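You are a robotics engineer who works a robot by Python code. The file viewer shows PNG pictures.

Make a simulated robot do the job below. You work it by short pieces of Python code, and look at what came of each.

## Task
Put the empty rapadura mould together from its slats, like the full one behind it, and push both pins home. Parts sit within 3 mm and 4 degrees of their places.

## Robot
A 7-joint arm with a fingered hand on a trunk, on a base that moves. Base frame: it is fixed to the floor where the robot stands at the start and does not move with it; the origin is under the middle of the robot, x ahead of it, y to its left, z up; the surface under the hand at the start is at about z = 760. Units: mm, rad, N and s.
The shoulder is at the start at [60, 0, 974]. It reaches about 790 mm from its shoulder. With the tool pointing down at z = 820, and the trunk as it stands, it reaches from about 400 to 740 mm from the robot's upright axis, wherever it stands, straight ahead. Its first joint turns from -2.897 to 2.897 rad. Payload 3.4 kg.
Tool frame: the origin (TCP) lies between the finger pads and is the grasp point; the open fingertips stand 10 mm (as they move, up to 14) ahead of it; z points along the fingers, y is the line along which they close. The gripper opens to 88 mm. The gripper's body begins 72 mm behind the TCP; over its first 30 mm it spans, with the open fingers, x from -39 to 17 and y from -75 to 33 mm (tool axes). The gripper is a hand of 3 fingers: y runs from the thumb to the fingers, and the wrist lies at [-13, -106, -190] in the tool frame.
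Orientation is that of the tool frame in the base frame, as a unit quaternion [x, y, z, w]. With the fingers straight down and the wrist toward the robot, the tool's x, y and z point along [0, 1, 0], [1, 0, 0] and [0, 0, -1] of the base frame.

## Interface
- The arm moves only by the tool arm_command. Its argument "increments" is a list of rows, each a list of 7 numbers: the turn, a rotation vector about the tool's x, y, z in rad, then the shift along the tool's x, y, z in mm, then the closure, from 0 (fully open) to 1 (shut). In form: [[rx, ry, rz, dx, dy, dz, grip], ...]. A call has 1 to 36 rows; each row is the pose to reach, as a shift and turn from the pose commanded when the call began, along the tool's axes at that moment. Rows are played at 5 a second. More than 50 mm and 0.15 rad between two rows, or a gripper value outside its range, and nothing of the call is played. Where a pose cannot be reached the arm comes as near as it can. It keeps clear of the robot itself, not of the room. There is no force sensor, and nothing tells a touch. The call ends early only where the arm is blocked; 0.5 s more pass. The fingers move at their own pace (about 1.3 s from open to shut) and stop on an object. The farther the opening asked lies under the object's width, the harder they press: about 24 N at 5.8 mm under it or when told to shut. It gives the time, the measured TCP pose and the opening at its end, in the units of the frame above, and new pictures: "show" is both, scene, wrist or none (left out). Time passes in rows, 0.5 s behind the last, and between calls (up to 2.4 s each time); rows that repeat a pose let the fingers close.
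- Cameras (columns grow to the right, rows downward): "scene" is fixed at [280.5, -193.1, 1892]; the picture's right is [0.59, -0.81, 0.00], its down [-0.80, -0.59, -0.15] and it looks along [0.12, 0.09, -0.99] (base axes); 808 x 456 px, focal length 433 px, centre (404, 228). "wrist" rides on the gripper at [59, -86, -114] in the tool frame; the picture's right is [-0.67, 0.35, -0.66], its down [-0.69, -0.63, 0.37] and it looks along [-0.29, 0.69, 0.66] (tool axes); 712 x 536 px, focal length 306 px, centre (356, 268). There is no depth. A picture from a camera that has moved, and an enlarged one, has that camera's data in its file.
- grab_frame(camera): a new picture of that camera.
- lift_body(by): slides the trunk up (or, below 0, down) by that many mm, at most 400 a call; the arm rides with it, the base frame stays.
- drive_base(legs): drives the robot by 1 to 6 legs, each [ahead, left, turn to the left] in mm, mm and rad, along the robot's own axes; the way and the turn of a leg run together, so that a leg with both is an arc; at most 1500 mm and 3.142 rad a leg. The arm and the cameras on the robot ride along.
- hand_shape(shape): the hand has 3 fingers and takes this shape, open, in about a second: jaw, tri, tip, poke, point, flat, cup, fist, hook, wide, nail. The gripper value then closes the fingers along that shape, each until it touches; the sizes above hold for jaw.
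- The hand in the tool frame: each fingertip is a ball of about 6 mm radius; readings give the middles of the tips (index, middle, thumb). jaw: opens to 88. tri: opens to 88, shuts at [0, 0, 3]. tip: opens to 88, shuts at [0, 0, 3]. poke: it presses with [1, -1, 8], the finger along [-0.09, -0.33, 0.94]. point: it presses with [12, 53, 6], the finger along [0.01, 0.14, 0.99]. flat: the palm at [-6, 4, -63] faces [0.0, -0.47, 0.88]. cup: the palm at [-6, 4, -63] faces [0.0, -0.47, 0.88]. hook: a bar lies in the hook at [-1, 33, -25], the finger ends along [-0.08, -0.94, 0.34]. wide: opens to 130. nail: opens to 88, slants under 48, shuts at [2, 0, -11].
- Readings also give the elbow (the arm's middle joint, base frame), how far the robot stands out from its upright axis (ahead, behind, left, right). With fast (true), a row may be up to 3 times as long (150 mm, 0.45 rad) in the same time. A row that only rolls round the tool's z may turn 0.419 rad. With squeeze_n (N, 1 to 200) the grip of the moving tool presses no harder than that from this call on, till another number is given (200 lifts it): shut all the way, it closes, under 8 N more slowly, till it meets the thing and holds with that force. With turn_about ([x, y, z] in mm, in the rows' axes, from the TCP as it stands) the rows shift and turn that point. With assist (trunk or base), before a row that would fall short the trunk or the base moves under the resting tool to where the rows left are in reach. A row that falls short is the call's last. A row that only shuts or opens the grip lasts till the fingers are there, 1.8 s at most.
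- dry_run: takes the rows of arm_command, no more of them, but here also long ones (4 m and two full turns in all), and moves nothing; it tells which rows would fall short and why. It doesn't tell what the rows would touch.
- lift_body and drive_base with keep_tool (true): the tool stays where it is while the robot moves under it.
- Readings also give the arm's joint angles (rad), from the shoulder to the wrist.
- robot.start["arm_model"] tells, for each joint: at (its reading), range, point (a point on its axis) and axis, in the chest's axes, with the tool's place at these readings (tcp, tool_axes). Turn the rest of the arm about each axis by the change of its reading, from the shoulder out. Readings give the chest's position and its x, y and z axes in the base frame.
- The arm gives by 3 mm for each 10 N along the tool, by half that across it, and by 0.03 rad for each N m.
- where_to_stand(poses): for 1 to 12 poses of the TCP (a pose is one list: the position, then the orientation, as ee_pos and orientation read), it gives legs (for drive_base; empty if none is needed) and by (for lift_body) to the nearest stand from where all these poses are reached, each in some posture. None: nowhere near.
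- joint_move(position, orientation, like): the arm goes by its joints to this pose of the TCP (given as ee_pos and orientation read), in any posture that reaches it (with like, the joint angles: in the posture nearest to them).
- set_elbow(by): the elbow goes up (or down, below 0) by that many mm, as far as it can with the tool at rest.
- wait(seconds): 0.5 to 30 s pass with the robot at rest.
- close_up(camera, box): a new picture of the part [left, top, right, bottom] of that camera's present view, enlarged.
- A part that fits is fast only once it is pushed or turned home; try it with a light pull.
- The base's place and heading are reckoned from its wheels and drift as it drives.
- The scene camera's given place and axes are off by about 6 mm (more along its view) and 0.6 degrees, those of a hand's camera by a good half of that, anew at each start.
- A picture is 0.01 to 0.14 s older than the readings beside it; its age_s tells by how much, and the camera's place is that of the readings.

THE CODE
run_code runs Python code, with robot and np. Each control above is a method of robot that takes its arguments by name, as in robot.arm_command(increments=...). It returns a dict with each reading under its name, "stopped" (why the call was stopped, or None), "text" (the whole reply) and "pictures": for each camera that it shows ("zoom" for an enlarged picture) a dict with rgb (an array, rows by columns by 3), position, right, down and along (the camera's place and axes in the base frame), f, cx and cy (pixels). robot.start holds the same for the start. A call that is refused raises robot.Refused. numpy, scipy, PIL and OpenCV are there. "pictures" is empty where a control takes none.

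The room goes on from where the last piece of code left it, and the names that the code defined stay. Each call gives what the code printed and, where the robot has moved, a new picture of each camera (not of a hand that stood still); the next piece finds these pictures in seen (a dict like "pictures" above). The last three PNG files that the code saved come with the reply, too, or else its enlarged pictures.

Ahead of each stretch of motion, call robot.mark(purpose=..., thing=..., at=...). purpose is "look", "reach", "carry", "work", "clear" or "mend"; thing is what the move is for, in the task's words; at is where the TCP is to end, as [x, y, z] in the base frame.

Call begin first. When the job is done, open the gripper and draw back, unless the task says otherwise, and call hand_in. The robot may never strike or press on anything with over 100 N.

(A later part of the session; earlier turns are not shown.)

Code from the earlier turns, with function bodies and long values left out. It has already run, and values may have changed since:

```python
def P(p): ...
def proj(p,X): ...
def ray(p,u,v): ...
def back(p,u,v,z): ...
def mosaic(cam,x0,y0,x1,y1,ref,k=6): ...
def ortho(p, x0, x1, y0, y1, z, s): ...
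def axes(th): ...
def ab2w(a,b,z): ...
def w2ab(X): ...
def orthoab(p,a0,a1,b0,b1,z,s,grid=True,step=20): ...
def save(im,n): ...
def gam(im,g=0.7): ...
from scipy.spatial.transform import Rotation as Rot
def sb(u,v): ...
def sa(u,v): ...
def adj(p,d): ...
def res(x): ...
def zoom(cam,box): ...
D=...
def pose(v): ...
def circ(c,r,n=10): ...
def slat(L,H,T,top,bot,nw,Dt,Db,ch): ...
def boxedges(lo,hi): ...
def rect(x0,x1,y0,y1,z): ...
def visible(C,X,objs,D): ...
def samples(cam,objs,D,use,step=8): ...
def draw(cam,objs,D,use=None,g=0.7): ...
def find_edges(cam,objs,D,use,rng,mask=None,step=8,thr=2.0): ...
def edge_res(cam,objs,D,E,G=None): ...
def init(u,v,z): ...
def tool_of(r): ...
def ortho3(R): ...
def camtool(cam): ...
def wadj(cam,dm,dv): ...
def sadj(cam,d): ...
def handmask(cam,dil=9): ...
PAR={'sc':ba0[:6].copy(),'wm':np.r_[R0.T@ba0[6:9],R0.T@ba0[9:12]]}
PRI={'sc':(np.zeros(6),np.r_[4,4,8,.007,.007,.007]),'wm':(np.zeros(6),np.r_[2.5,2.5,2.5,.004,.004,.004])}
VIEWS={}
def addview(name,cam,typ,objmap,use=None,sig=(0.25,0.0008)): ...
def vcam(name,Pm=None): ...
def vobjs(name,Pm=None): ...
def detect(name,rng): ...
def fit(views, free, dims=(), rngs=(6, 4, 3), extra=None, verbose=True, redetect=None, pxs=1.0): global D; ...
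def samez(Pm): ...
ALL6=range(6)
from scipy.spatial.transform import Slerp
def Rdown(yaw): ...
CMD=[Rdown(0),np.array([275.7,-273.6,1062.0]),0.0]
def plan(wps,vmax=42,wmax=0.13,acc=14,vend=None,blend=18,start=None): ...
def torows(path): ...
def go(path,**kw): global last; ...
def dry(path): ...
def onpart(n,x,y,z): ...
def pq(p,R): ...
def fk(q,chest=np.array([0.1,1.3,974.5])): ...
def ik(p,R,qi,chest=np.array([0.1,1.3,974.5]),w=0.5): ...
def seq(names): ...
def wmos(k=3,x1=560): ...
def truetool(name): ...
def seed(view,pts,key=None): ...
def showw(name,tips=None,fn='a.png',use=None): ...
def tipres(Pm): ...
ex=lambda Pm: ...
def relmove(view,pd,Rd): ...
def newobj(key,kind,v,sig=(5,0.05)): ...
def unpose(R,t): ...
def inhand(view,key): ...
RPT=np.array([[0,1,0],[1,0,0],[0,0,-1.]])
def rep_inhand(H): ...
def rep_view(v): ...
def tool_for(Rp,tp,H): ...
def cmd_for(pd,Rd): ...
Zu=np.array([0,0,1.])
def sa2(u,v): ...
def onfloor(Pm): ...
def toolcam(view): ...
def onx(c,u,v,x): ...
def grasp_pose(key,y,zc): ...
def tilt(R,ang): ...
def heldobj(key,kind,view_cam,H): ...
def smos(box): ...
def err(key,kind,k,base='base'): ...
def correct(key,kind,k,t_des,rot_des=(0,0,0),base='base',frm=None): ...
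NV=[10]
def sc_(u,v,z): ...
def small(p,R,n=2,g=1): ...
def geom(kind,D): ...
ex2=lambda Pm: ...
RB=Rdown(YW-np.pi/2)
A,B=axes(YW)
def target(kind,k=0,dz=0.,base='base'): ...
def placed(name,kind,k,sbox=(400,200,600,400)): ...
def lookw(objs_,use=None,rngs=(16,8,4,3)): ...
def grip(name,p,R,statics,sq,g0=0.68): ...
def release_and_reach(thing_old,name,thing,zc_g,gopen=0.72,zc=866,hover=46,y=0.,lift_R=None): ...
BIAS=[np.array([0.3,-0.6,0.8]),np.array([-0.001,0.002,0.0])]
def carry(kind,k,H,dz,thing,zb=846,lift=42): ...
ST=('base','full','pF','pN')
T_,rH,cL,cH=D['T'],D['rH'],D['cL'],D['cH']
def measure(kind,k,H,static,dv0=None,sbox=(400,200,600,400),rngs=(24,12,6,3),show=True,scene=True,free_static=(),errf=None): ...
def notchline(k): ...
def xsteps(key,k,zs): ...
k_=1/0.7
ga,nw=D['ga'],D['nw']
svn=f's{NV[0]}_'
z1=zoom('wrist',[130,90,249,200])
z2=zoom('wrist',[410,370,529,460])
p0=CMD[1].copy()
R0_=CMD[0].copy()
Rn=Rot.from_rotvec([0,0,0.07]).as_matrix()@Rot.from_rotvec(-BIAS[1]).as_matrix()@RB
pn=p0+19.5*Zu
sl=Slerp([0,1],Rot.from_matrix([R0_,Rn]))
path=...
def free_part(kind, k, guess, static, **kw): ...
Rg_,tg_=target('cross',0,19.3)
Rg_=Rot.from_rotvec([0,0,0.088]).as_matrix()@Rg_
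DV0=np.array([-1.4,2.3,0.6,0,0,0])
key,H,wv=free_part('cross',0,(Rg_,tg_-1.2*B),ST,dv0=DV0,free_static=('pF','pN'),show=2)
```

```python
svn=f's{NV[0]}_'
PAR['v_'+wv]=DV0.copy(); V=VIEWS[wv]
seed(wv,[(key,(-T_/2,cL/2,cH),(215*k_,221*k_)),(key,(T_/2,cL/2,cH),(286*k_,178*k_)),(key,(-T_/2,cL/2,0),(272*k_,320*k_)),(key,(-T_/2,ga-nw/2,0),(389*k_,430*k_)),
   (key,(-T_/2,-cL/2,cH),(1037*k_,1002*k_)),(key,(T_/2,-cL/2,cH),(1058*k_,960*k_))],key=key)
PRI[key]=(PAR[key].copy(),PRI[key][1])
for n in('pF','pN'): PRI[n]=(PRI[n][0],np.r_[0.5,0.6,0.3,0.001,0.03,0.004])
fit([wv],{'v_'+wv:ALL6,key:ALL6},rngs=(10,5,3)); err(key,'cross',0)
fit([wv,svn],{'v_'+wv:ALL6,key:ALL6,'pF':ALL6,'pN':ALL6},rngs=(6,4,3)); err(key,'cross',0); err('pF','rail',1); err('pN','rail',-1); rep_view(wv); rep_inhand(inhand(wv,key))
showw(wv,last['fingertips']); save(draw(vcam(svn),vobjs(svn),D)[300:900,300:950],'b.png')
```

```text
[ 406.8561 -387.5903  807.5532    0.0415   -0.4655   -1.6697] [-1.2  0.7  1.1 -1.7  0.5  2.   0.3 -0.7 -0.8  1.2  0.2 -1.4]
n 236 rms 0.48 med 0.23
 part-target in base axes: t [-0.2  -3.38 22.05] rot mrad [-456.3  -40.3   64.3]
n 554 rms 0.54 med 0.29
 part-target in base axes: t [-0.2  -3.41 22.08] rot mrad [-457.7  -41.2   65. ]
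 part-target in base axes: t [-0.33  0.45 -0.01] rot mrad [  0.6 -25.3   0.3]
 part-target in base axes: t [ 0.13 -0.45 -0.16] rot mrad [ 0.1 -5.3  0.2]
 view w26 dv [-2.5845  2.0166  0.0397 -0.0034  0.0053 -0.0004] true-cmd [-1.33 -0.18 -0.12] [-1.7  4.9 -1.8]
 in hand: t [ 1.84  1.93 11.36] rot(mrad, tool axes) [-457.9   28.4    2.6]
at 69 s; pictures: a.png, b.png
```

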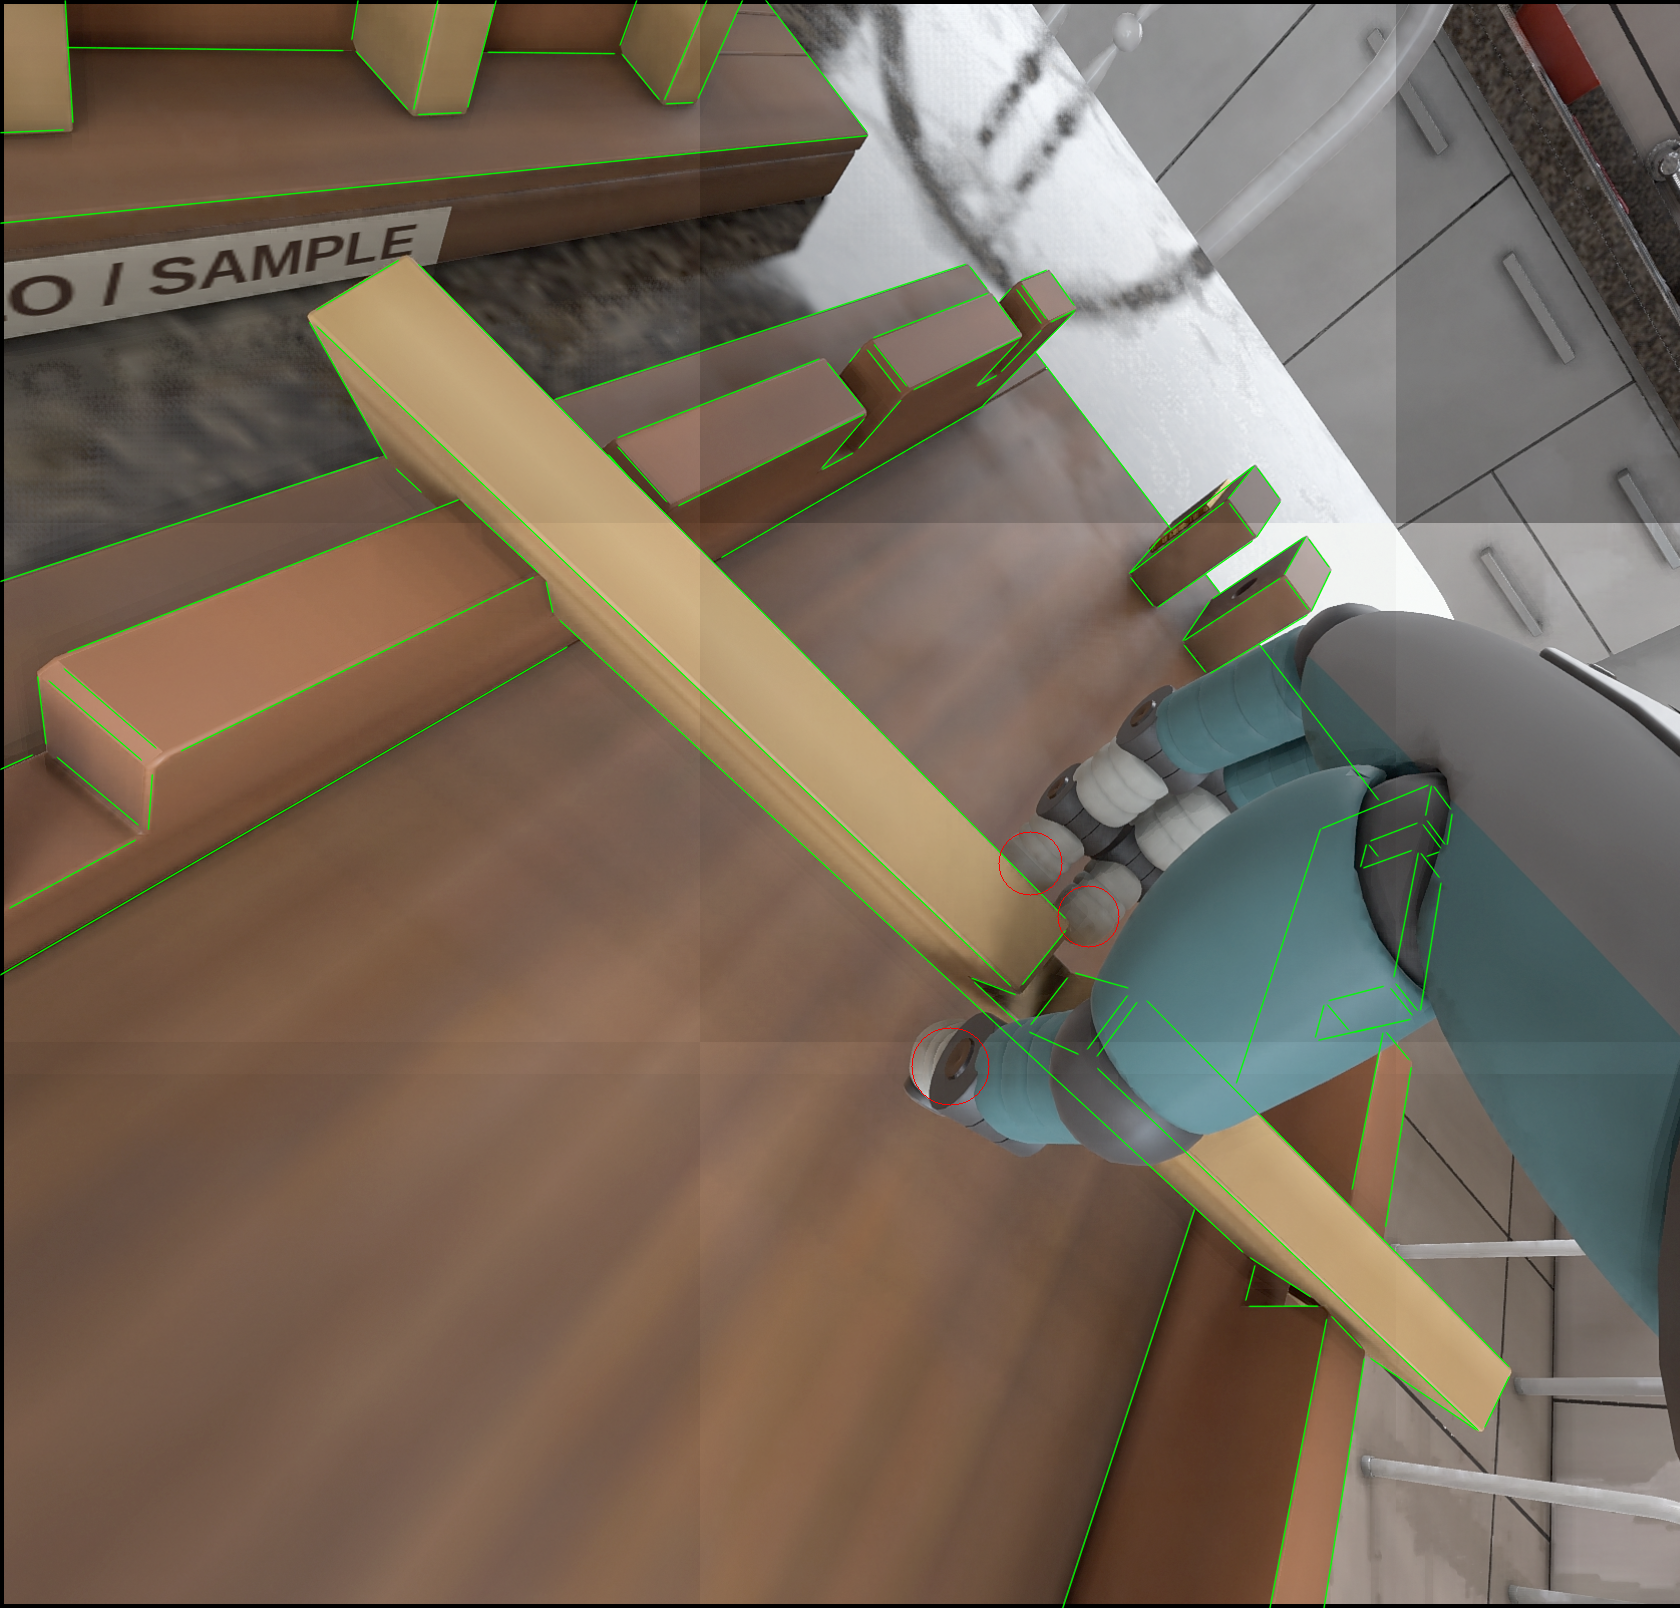

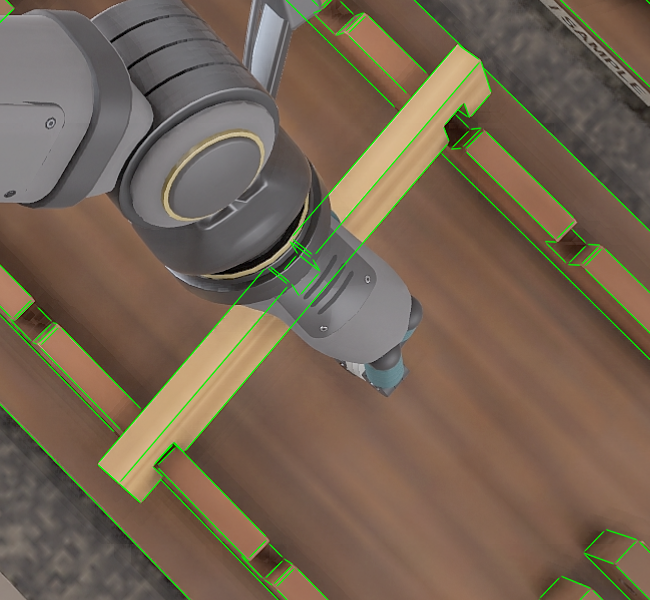

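```python
p0=CMD[1].copy(); pn=p0+1.8*A+3.0*B; R0_=CMD[0]
r=go([(p0+0.5*(pn-p0),R0_,0.75),(pn,R0_,0.81),(pn,R0_,0.87),(pn,R0_,1.0)],squeeze_n=14)
def measure2(kind,k,H,static,rolls=(0,),**kw):
    return measure(kind,k,H,static,**kw)
save(gam(robot.grab_frame(camera='wrist')['pictures']['wrist']['rgb']),'c.png')
Hg=(Rot.from_rotvec([-0.1,0.02,0]).as_matrix()@RPT,np.array([0,0,14.]))
key,H,wv=measure('cross',0,Hg,ST,dv0=DV0,free_static=('pF','pN'),rngs=(40,24,12,6,3))
```

```text
rows 4 stopped None t 71.4 pos [ 406.8 -384.5  818.4] meas-cmd [-1.27 -1.5   0.59] rot(mrad) [-1.2 -0.1 -3. ] w 16.0
 tips [[4.7, 11.7, 1.8], [-9.0, 12.8, 1.7], [0.4, -9.0, 1.5]] q [0.3, 0.658, -0.49, 1.621, -0.442, 0.609, 1.353] chest [0.2, 0.9, 973.6] base [-3.5, 1.1, 0.001]
n 249 rms 0.71 med 0.54
 part-target in base axes: t [-0.58 -0.6  19.77] rot mrad [-8.3 -4.2 86. ]
n 539 rms 0.56 med 0.34
 part-target in base axes: t [-0.17 -0.59 19.71] rot mrad [-11.8  -1.6  85. ]
pF part-target in base axes: t [-0.47  0.47 -0.12] rot mrad [  0.4 -10.3   0.2]
pN part-target in base axes: t [ 0.28 -0.38 -0.14] rot mrad [-0.   4.1  0.3]
 view w27 dv [-1.5167  3.4453 -0.3613 -0.0012  0.0008 -0.0001] true-cmd [-1.04 -0.88 -0.58] [ 1.7 -0.8 -2.9]
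 in hand: t [-0.37  1.38 13.27] rot(mrad, tool axes) [-14.9  -1.3 -17.9]
at 71 s; pictures: scene, wrist, c.png, a.png
```

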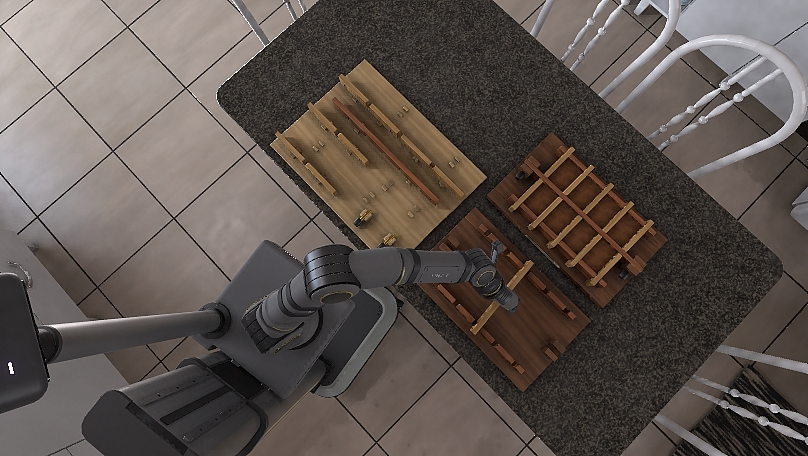

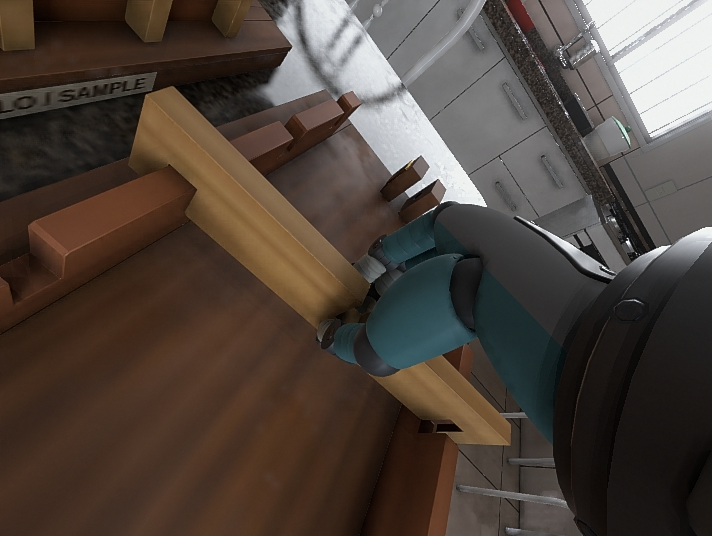

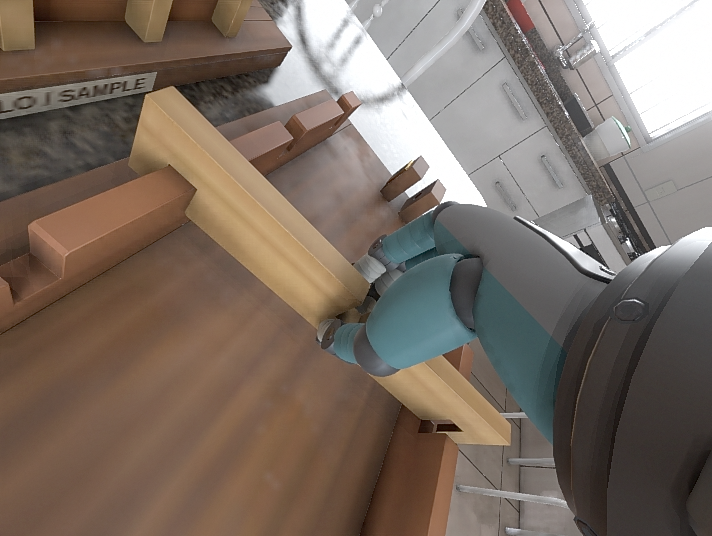

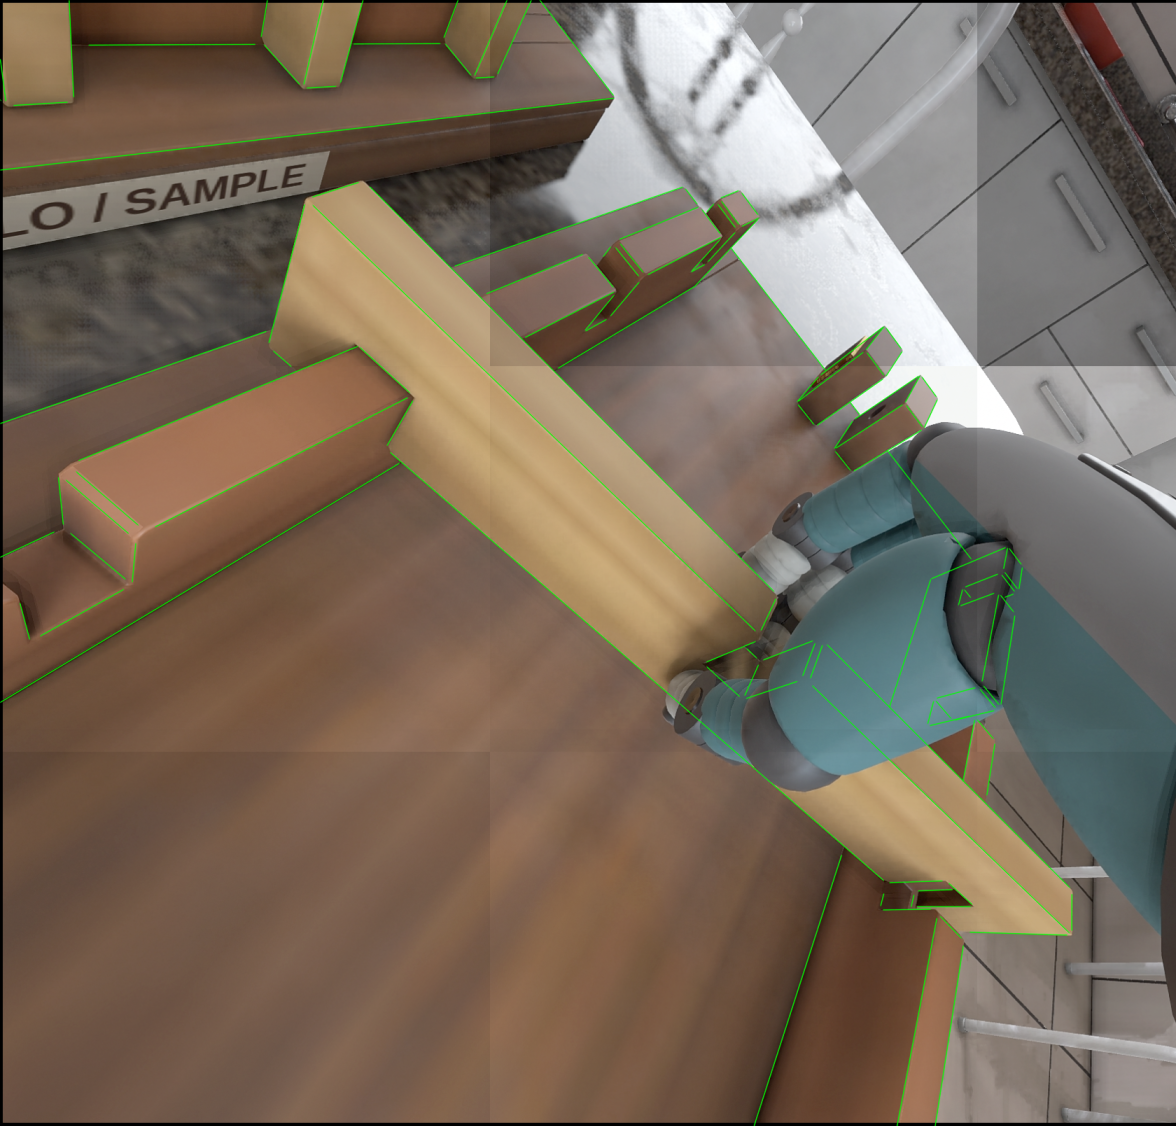

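```python
DV0=np.array([-1.7,2.7,0.2,0,0,0])
print(notchline(0))
a_,b_,y_=notchline(0)
p1,R1=correct(key,'cross',0,(-0.1,-0.4,22.5),(-8,0,65)); p2,R2=correct(key,'cross',0,(a_,b_,22.5),(-3,0,25)); p3,R3=correct(key,'cross',0,(a_,b_,21.8),(0,0,y_))
r=go([(p1,R1,1),(p2,R2,1),(p3,R3,1)])
key,H,wv=measure('cross',0,H,ST,dv0=DV0,free_static=('pF','pN'))
```

```text
(np.float64(-0.19226971412776805), np.float64(0.036190724594855006), np.float64(4.573158846152351))
rows 3 stopped None t 72.4 pos [ 408.4 -384.   819.8] meas-cmd [ 0.09 -1.33 -0.13] rot(mrad) [ 0.5 -4.4  5.2] w 10.9
 tips [[4.8, 10.5, 2.8], [-9.0, 11.9, 2.8], [0.1, -9.4, 2.6]] q [0.3, 0.674, -0.49, 1.58, -0.41, 0.679, 1.386] chest [0.3, 0.9, 973.6] base [-3.5, 1.1, 0.001]
n 249 rms 0.69 med 0.46
 part-target in base axes: t [-0.58  1.2  21.16] rot mrad [ 4.  14.  54.4]
n 539 rms 0.58 med 0.33
 part-target in base axes: t [-0.1   1.14 21.37] rot mrad [ 1.7 18.5 53.2]
pF part-target in base axes: t [-0.48  0.44 -0.08] rot mrad [0.5 2.6 0.4]
pN part-target in base axes: t [ 0.16 -0.36 -0.2 ] rot mrad [0.1 2.9 0.4]
 view w28 dv [-2.0421  2.7881  0.9862 -0.0005  0.0012  0.0001] true-cmd [-0.48 -0.34 -0.01] [ 1.9 -4.   5.9]
 in hand: t [-0.88  0.84 14.29] rot(mrad, tool axes) [-13.9 -23.  -57.6]
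at 72 s; pictures: scene, wrist, a.png
```

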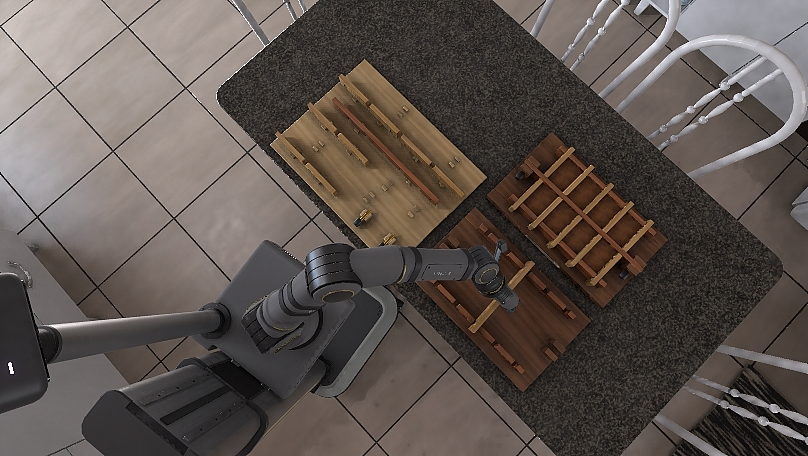

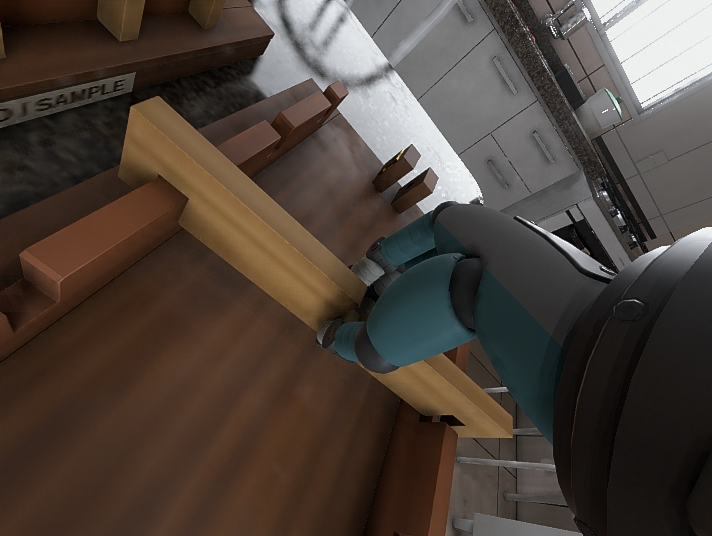

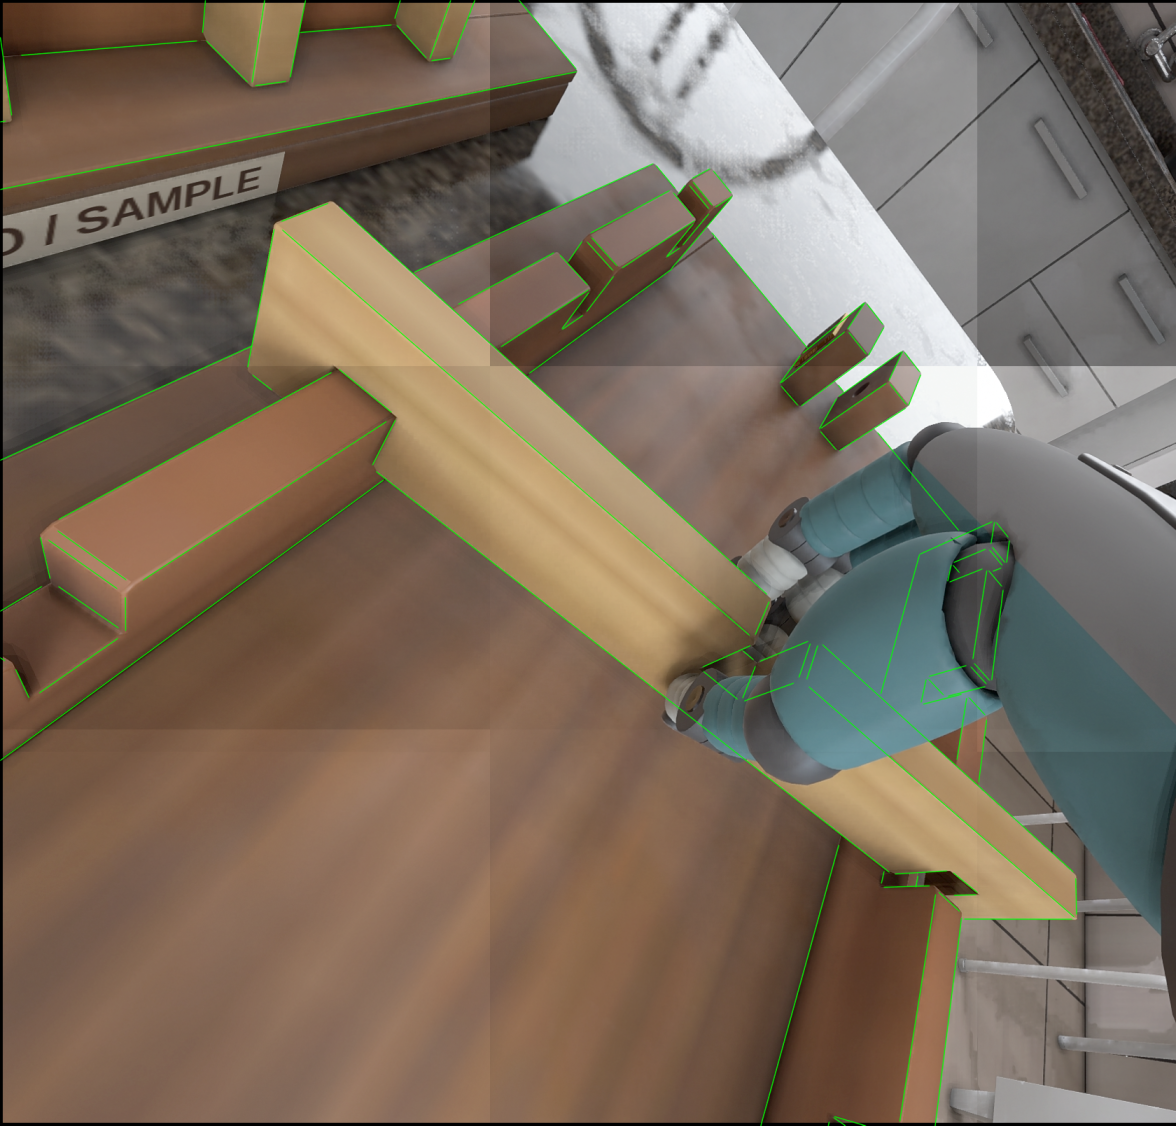

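```python
a_,b_,y_=notchline(0)
p1,R1=correct(key,'cross',0,(-0.1,0.8,22.5),(0,5,40)); p3,R3=correct(key,'cross',0,(a_,b_,22.0),(0,0,y_))
r=go([(p1,R1,1),(p3,R3,1)])
key,H,wv=measure('cross',0,H,ST,dv0=DV0,free_static=('pF','pN'))
```

```text
rows 2 stopped None t 73.2 pos [ 407.3 -384.   821.3] meas-cmd [-0.64 -0.23  0.72] rot(mrad) [2.1 0.  1.9] w 11.0
 tips [[5.2, 11.1, 3.3], [-9.0, 11.9, 2.8], [0.1, -9.4, 2.6]] q [0.29, 0.682, -0.504, 1.569, -0.398, 0.702, 1.429] chest [0.3, 0.9, 973.6] base [-3.5, 1.1, 0.001]
n 246 rms 0.59 med 0.4
 part-target in base axes: t [-0.29  0.52 22.41] rot mrad [  9.6 -17.1   3.4]
n 530 rms 0.57 med 0.36
 part-target in base axes: t [-0.32  0.44 22.45] rot mrad [  9.  -17.6   3.9]
pF part-target in base axes: t [-0.34  0.43 -0.12] rot mrad [ 0.3 -0.3  0.2]
pN part-target in base axes: t [ 0.32 -0.44 -0.17] rot mrad [ 0.2 -1.1  0.3]
 view w29 dv [-2.3908  2.2892 -0.3261 -0.0012 -0.0001  0.0039] true-cmd [-1.05  0.26  0.42] [ 4.5 -0.1  6.5]
 in hand: t [-0.42  0.91 14.28] rot(mrad, tool axes) [ -6.6  -1.2 -56.7]
at 73 s; pictures: scene, wrist, a.png
```

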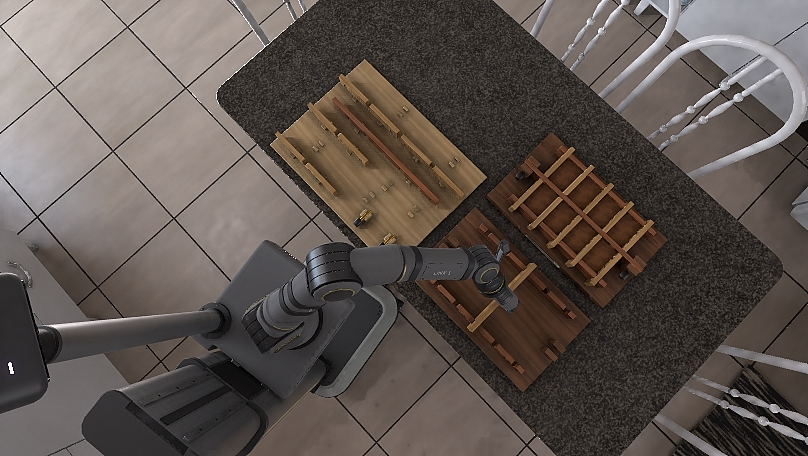

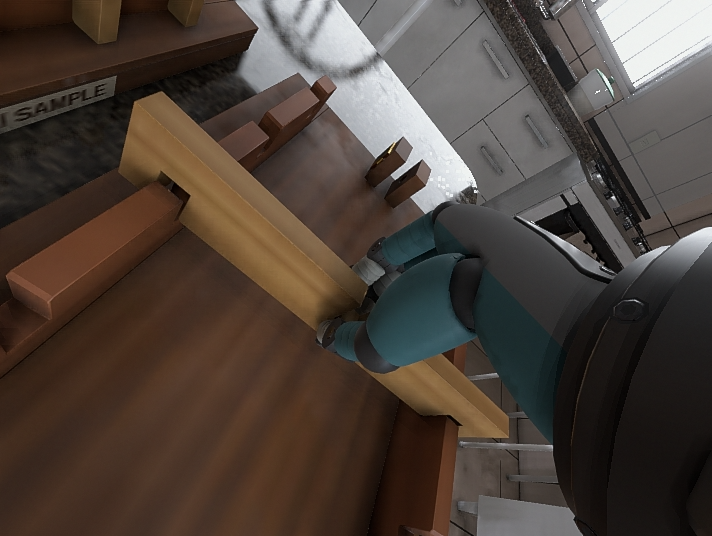

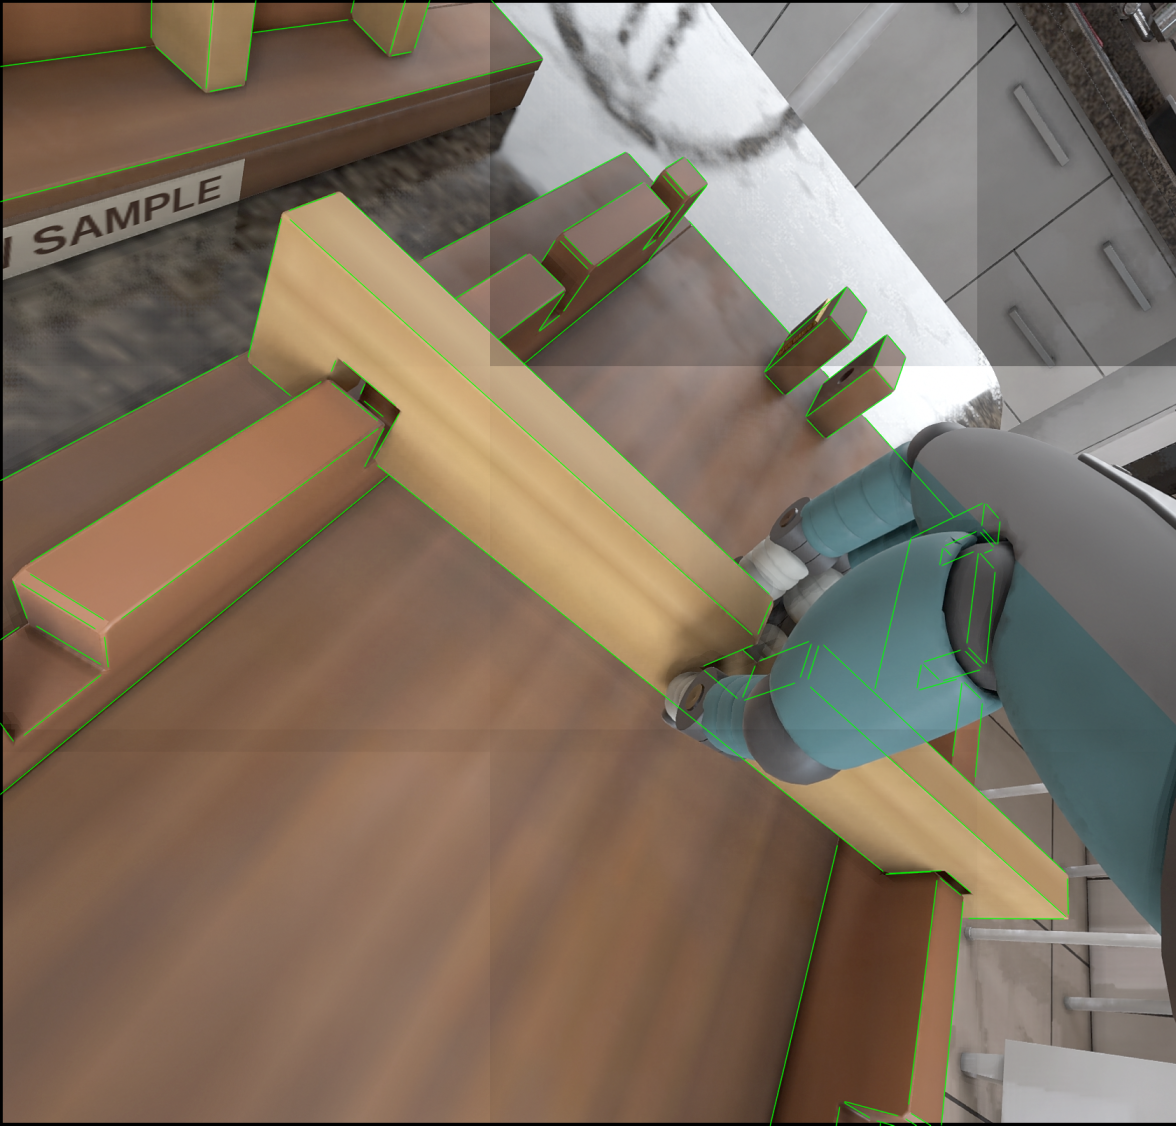

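```python
a_,b_,y_=notchline(0); print(a_,b_,y_)
r=go([correct(key,'cross',0,(a_+0.2,b_+0.1,z),(3,pt,y_))+(1,) for z,pt in((21.5,-14),(19.5,-10),(17,-5))])
key,H,wv=measure('cross',0,H,ST,dv0=DV0,free_static=('pF','pN'))
```

```text
-0.031321989569754294 -0.013103317584903323 4.686812651109229
rows 3 stopped None t 74.2 pos [ 409.  -386.3  816.4] meas-cmd [ 0.45 -2.15  1.29] rot(mrad) [ 0.6 -6.7  1.1] w 11.0
 tips [[5.2, 11.1, 3.3], [-9.0, 11.9, 2.8], [0.1, -9.4, 2.6]] q [0.288, 0.703, -0.506, 1.559, -0.401, 0.696, 1.438] chest [0.2, 1.0, 973.6] base [-3.5, 1.1, 0.001]
n 229 rms 0.7 med 0.42
 part-target in base axes: t [ 0.13 -1.24 16.83] rot mrad [  8.7 -32.6  -8. ]
n 521 rms 0.53 med 0.35
 part-target in base axes: t [ 0.69 -1.11 16.93] rot mrad [  6.2 -28.7  -9.1]
pF part-target in base axes: t [-0.14  0.42 -0.2 ] rot mrad [ 0.3 10.4  0.5]
pN part-target in base axes: t [ 0.34 -0.34 -0.13] rot mrad [0.1 3.7 0.5]
 view w30 dv [-1.7168  3.1014  1.6627  0.0002  0.0007  0.0002] true-cmd [-1.   -0.97  0.4 ] [ 3.5 -7.4  0.6]
 in hand: t [-0.25  0.9  14.32] rot(mrad, tool axes) [ -3.2  15.  -48.9]
at 74 s; pictures: scene, wrist, a.png
```

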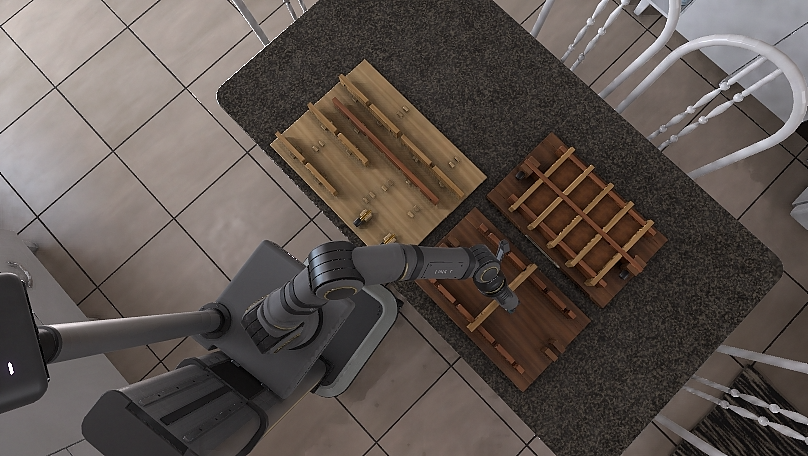

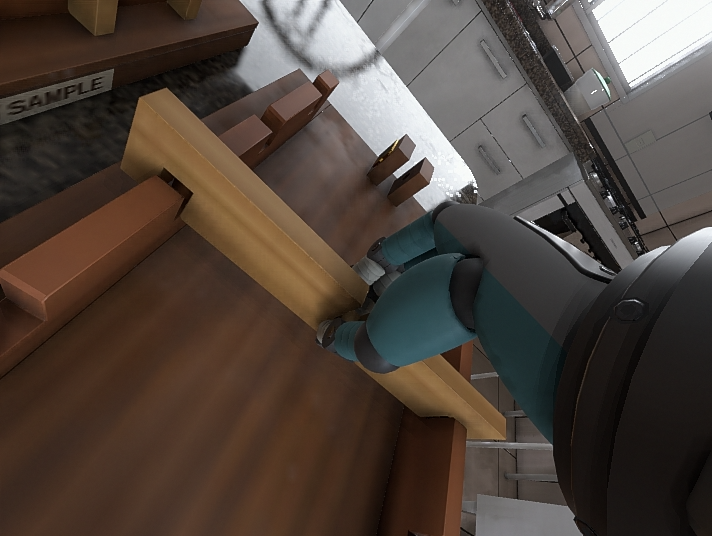

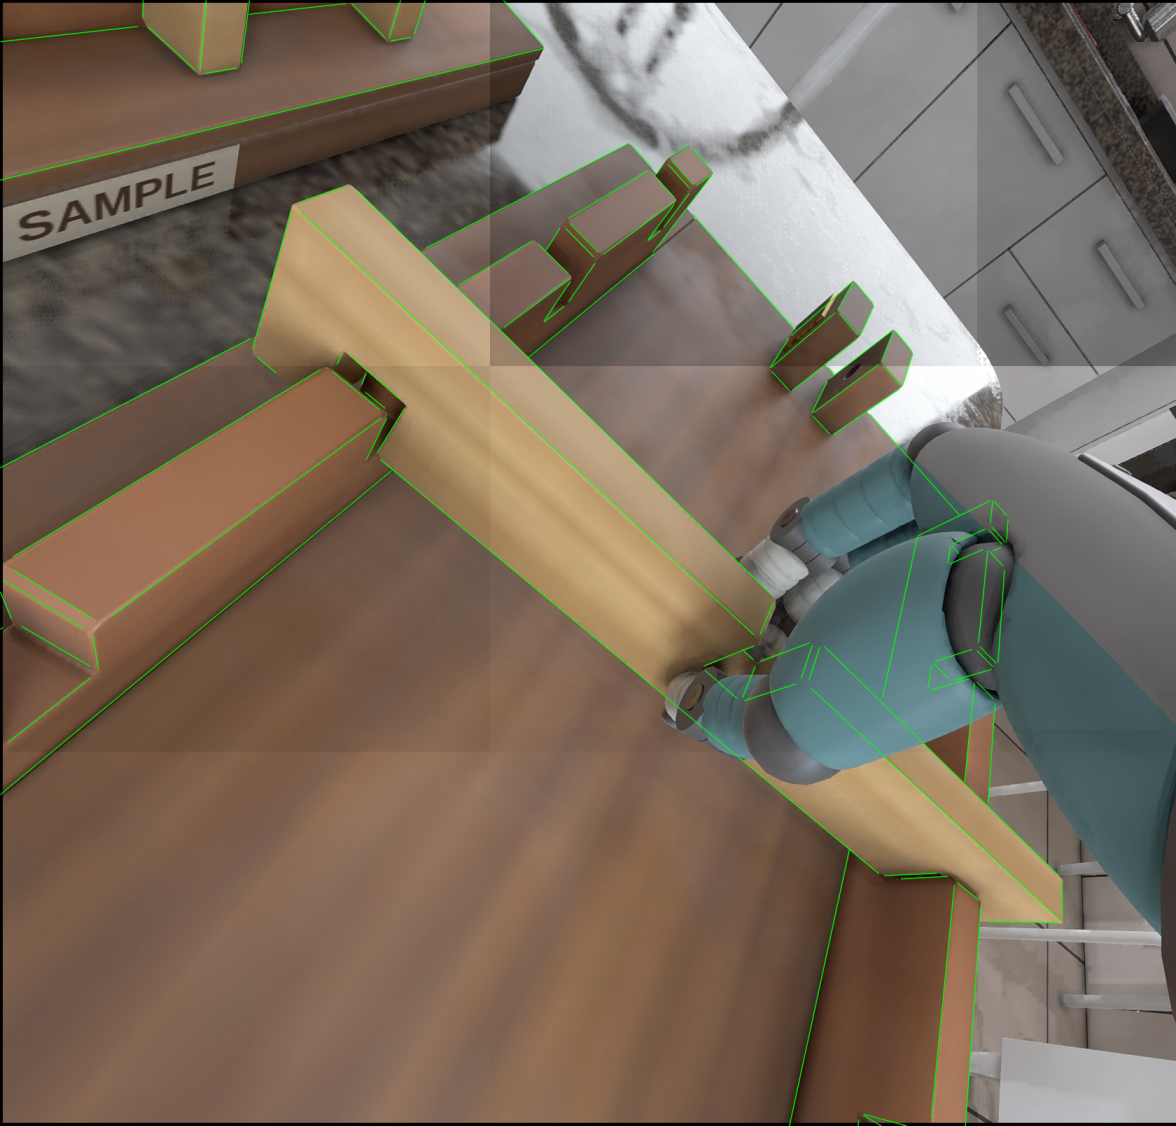

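```python
r=go([correct(key,'cross',0,(0.4,b,16.8),(4,-26,y))+(1,) for b,y in((-0.4,-1),(0.3,8))])
key,H,wv=measure('cross',0,H,ST,dv0=DV0,free_static=('pF','pN'))
```

```text
rows 2 stopped None t 75.0 pos [ 408.9 -384.6  815.9] meas-cmd [ 0.39 -1.94  0.93] rot(mrad) [-1.  -5.4  4.1] w 10.8
 tips [[5.2, 11.1, 3.3], [-9.0, 11.9, 2.8], [0.1, -9.4, 2.6]] q [0.281, 0.698, -0.508, 1.571, -0.412, 0.684, 1.431] chest [0.2, 0.9, 973.6] base [-3.5, 1.1, 0.001]
n 238 rms 0.6 med 0.38
 part-target in base axes: t [ 0.92  0.47 16.29] rot mrad [  4.9 -15.6   1.8]
n 527 rms 0.54 med 0.33
 part-target in base axes: t [ 0.45  0.38 16.23] rot mrad [  5.3 -19.9   4.1]
pF part-target in base axes: t [-0.18  0.46 -0.18] rot mrad [ 0.4 -0.2  0.3]
pN part-target in base axes: t [ 0.3  -0.47 -0.21] rot mrad [ 0.5 -0.6  0.3]
 view w31 dv [-2.0853  2.6905  0.1598  0.0014  0.0017 -0.0051] true-cmd [-0.65 -1.07 -0.19] [ 3.2 -1.  -0. ]
 in hand: t [-0.47  0.77 14.29] rot(mrad, tool axes) [ -0.4  15.1 -45.5]
at 75 s; pictures: scene, wrist, a.png
```

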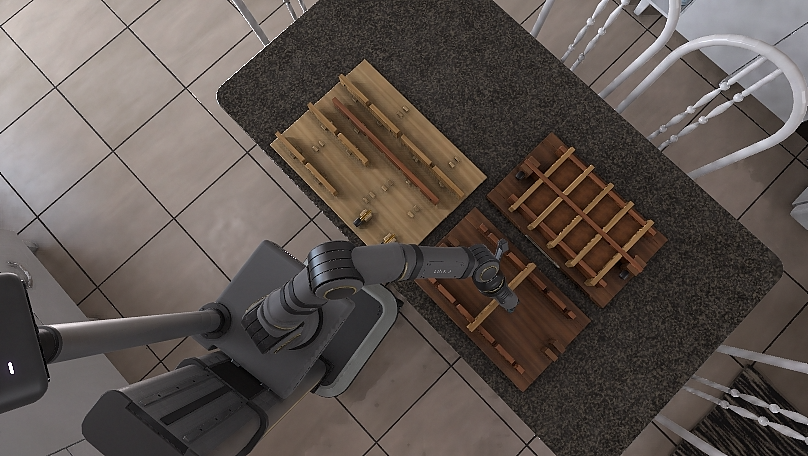

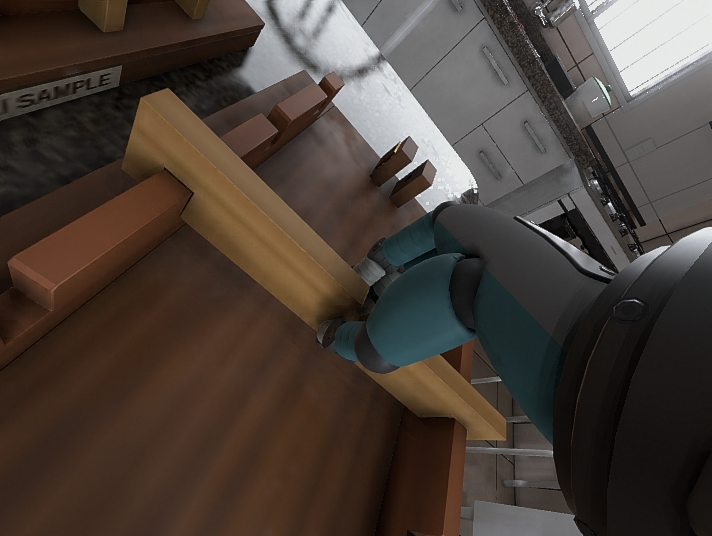

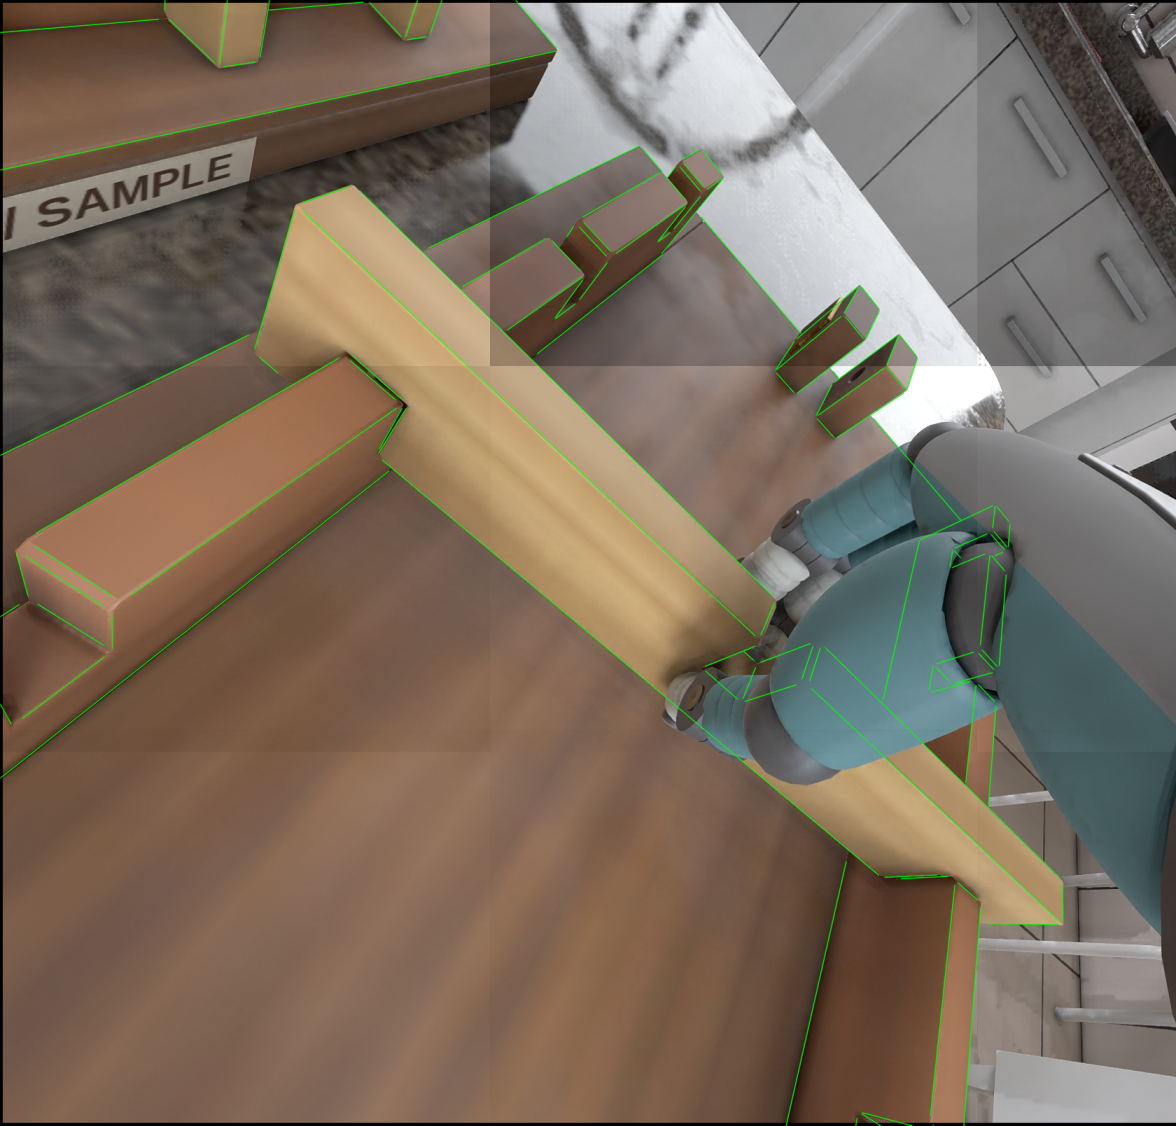

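```python
def endz(key,k):
    Rp,tp=pose(PAR[key]); Rd,td=target('cross',k); Rb=pose(PAR['base'])[0]; out=[]
    for s,n in((1,'pF'),(-1,'pN')):
        R,t=pose(PAR[n]); nb=R@np.array([0,k*D['p'],26.])+t; nt=R@np.array([0,k*D['p'],45.])+t
        lo=Rp@np.array([0,s*D['ga'],0])+tp; hi=Rp@np.array([0,s*D['ga'],20.])+tp
        out.append([(Rb.T@(lo-nb))[0],(Rb.T@(hi-nt))[1],lo[2]-td[2]])
    print(' far (da,db,z)',np.round(out[0],2),' near',np.round(out[1],2)); return np.array(out)
r=go([correct(key,'cross',0,(0.2,0.2,z),(2,pt,4.5))+(1,) for z,pt in((14,-12),(11,-4))])
key,H,wv=measure('cross',0,H,ST,dv0=DV0,free_static=('pF','pN')); e=endz(key,0)
if e[:,2].max()<14.5:
    r=go([correct(key,'cross',0,(0.1,0.1,z),(0,0,4.5))+(1,) for z in(8,4,1,-0.5)])
    key,H,wv=measure('cross',0,H,ST,dv0=DV0,free_static=('pF','pN')); e=endz(key,0)
```

```text
rows 2 stopped None t 75.7 pos [ 408.2 -384.4  811.9] meas-cmd [-0.27 -1.61  2.18] rot(mrad) [-4.   0.9  1.7] w 10.8
 tips [[5.2, 11.1, 3.3], [-9.0, 11.9, 2.8], [-0.4, -8.2, 2.4]] q [0.276, 0.717, -0.511, 1.56, -0.417, 0.696, 1.435] chest [0.1, 0.9, 973.6] base [-3.5, 1.1, 0.001]
n 218 rms 0.53 med 0.3
 part-target in base axes: t [ 0.94  1.85 12.42] rot mrad [  4.6 -62.4   2.2]
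n 520 rms 0.55 med 0.32
 part-target in base axes: t [ 0.61  0.53 12.36] rot mrad [  3.9 -65.5   3.2]
pF part-target in base axes: t [-0.28  0.46 -0.08] rot mrad [ 0.4 -7.3  0.2]
pN part-target in base axes: t [ 0.13 -0.27 -0.22] rot mrad [-0.3  2.   0.4]
 view w32 dv [-2.2987  2.5623  1.3323  0.001  -0.0019 -0.0002] true-cmd [-0.84 -0.68  1.04] [ 0.6 -0.8  2.7]
 in hand: t [ 0.19  0.73 14.15] rot(mrad, tool axes) [  5.3  76.3 -41.4]
 far (da,db,z) [ 0.88  0.29 18.38]  near [0.62 0.43 6.34]
at 76 s; pictures: scene, wrist, a.png
```

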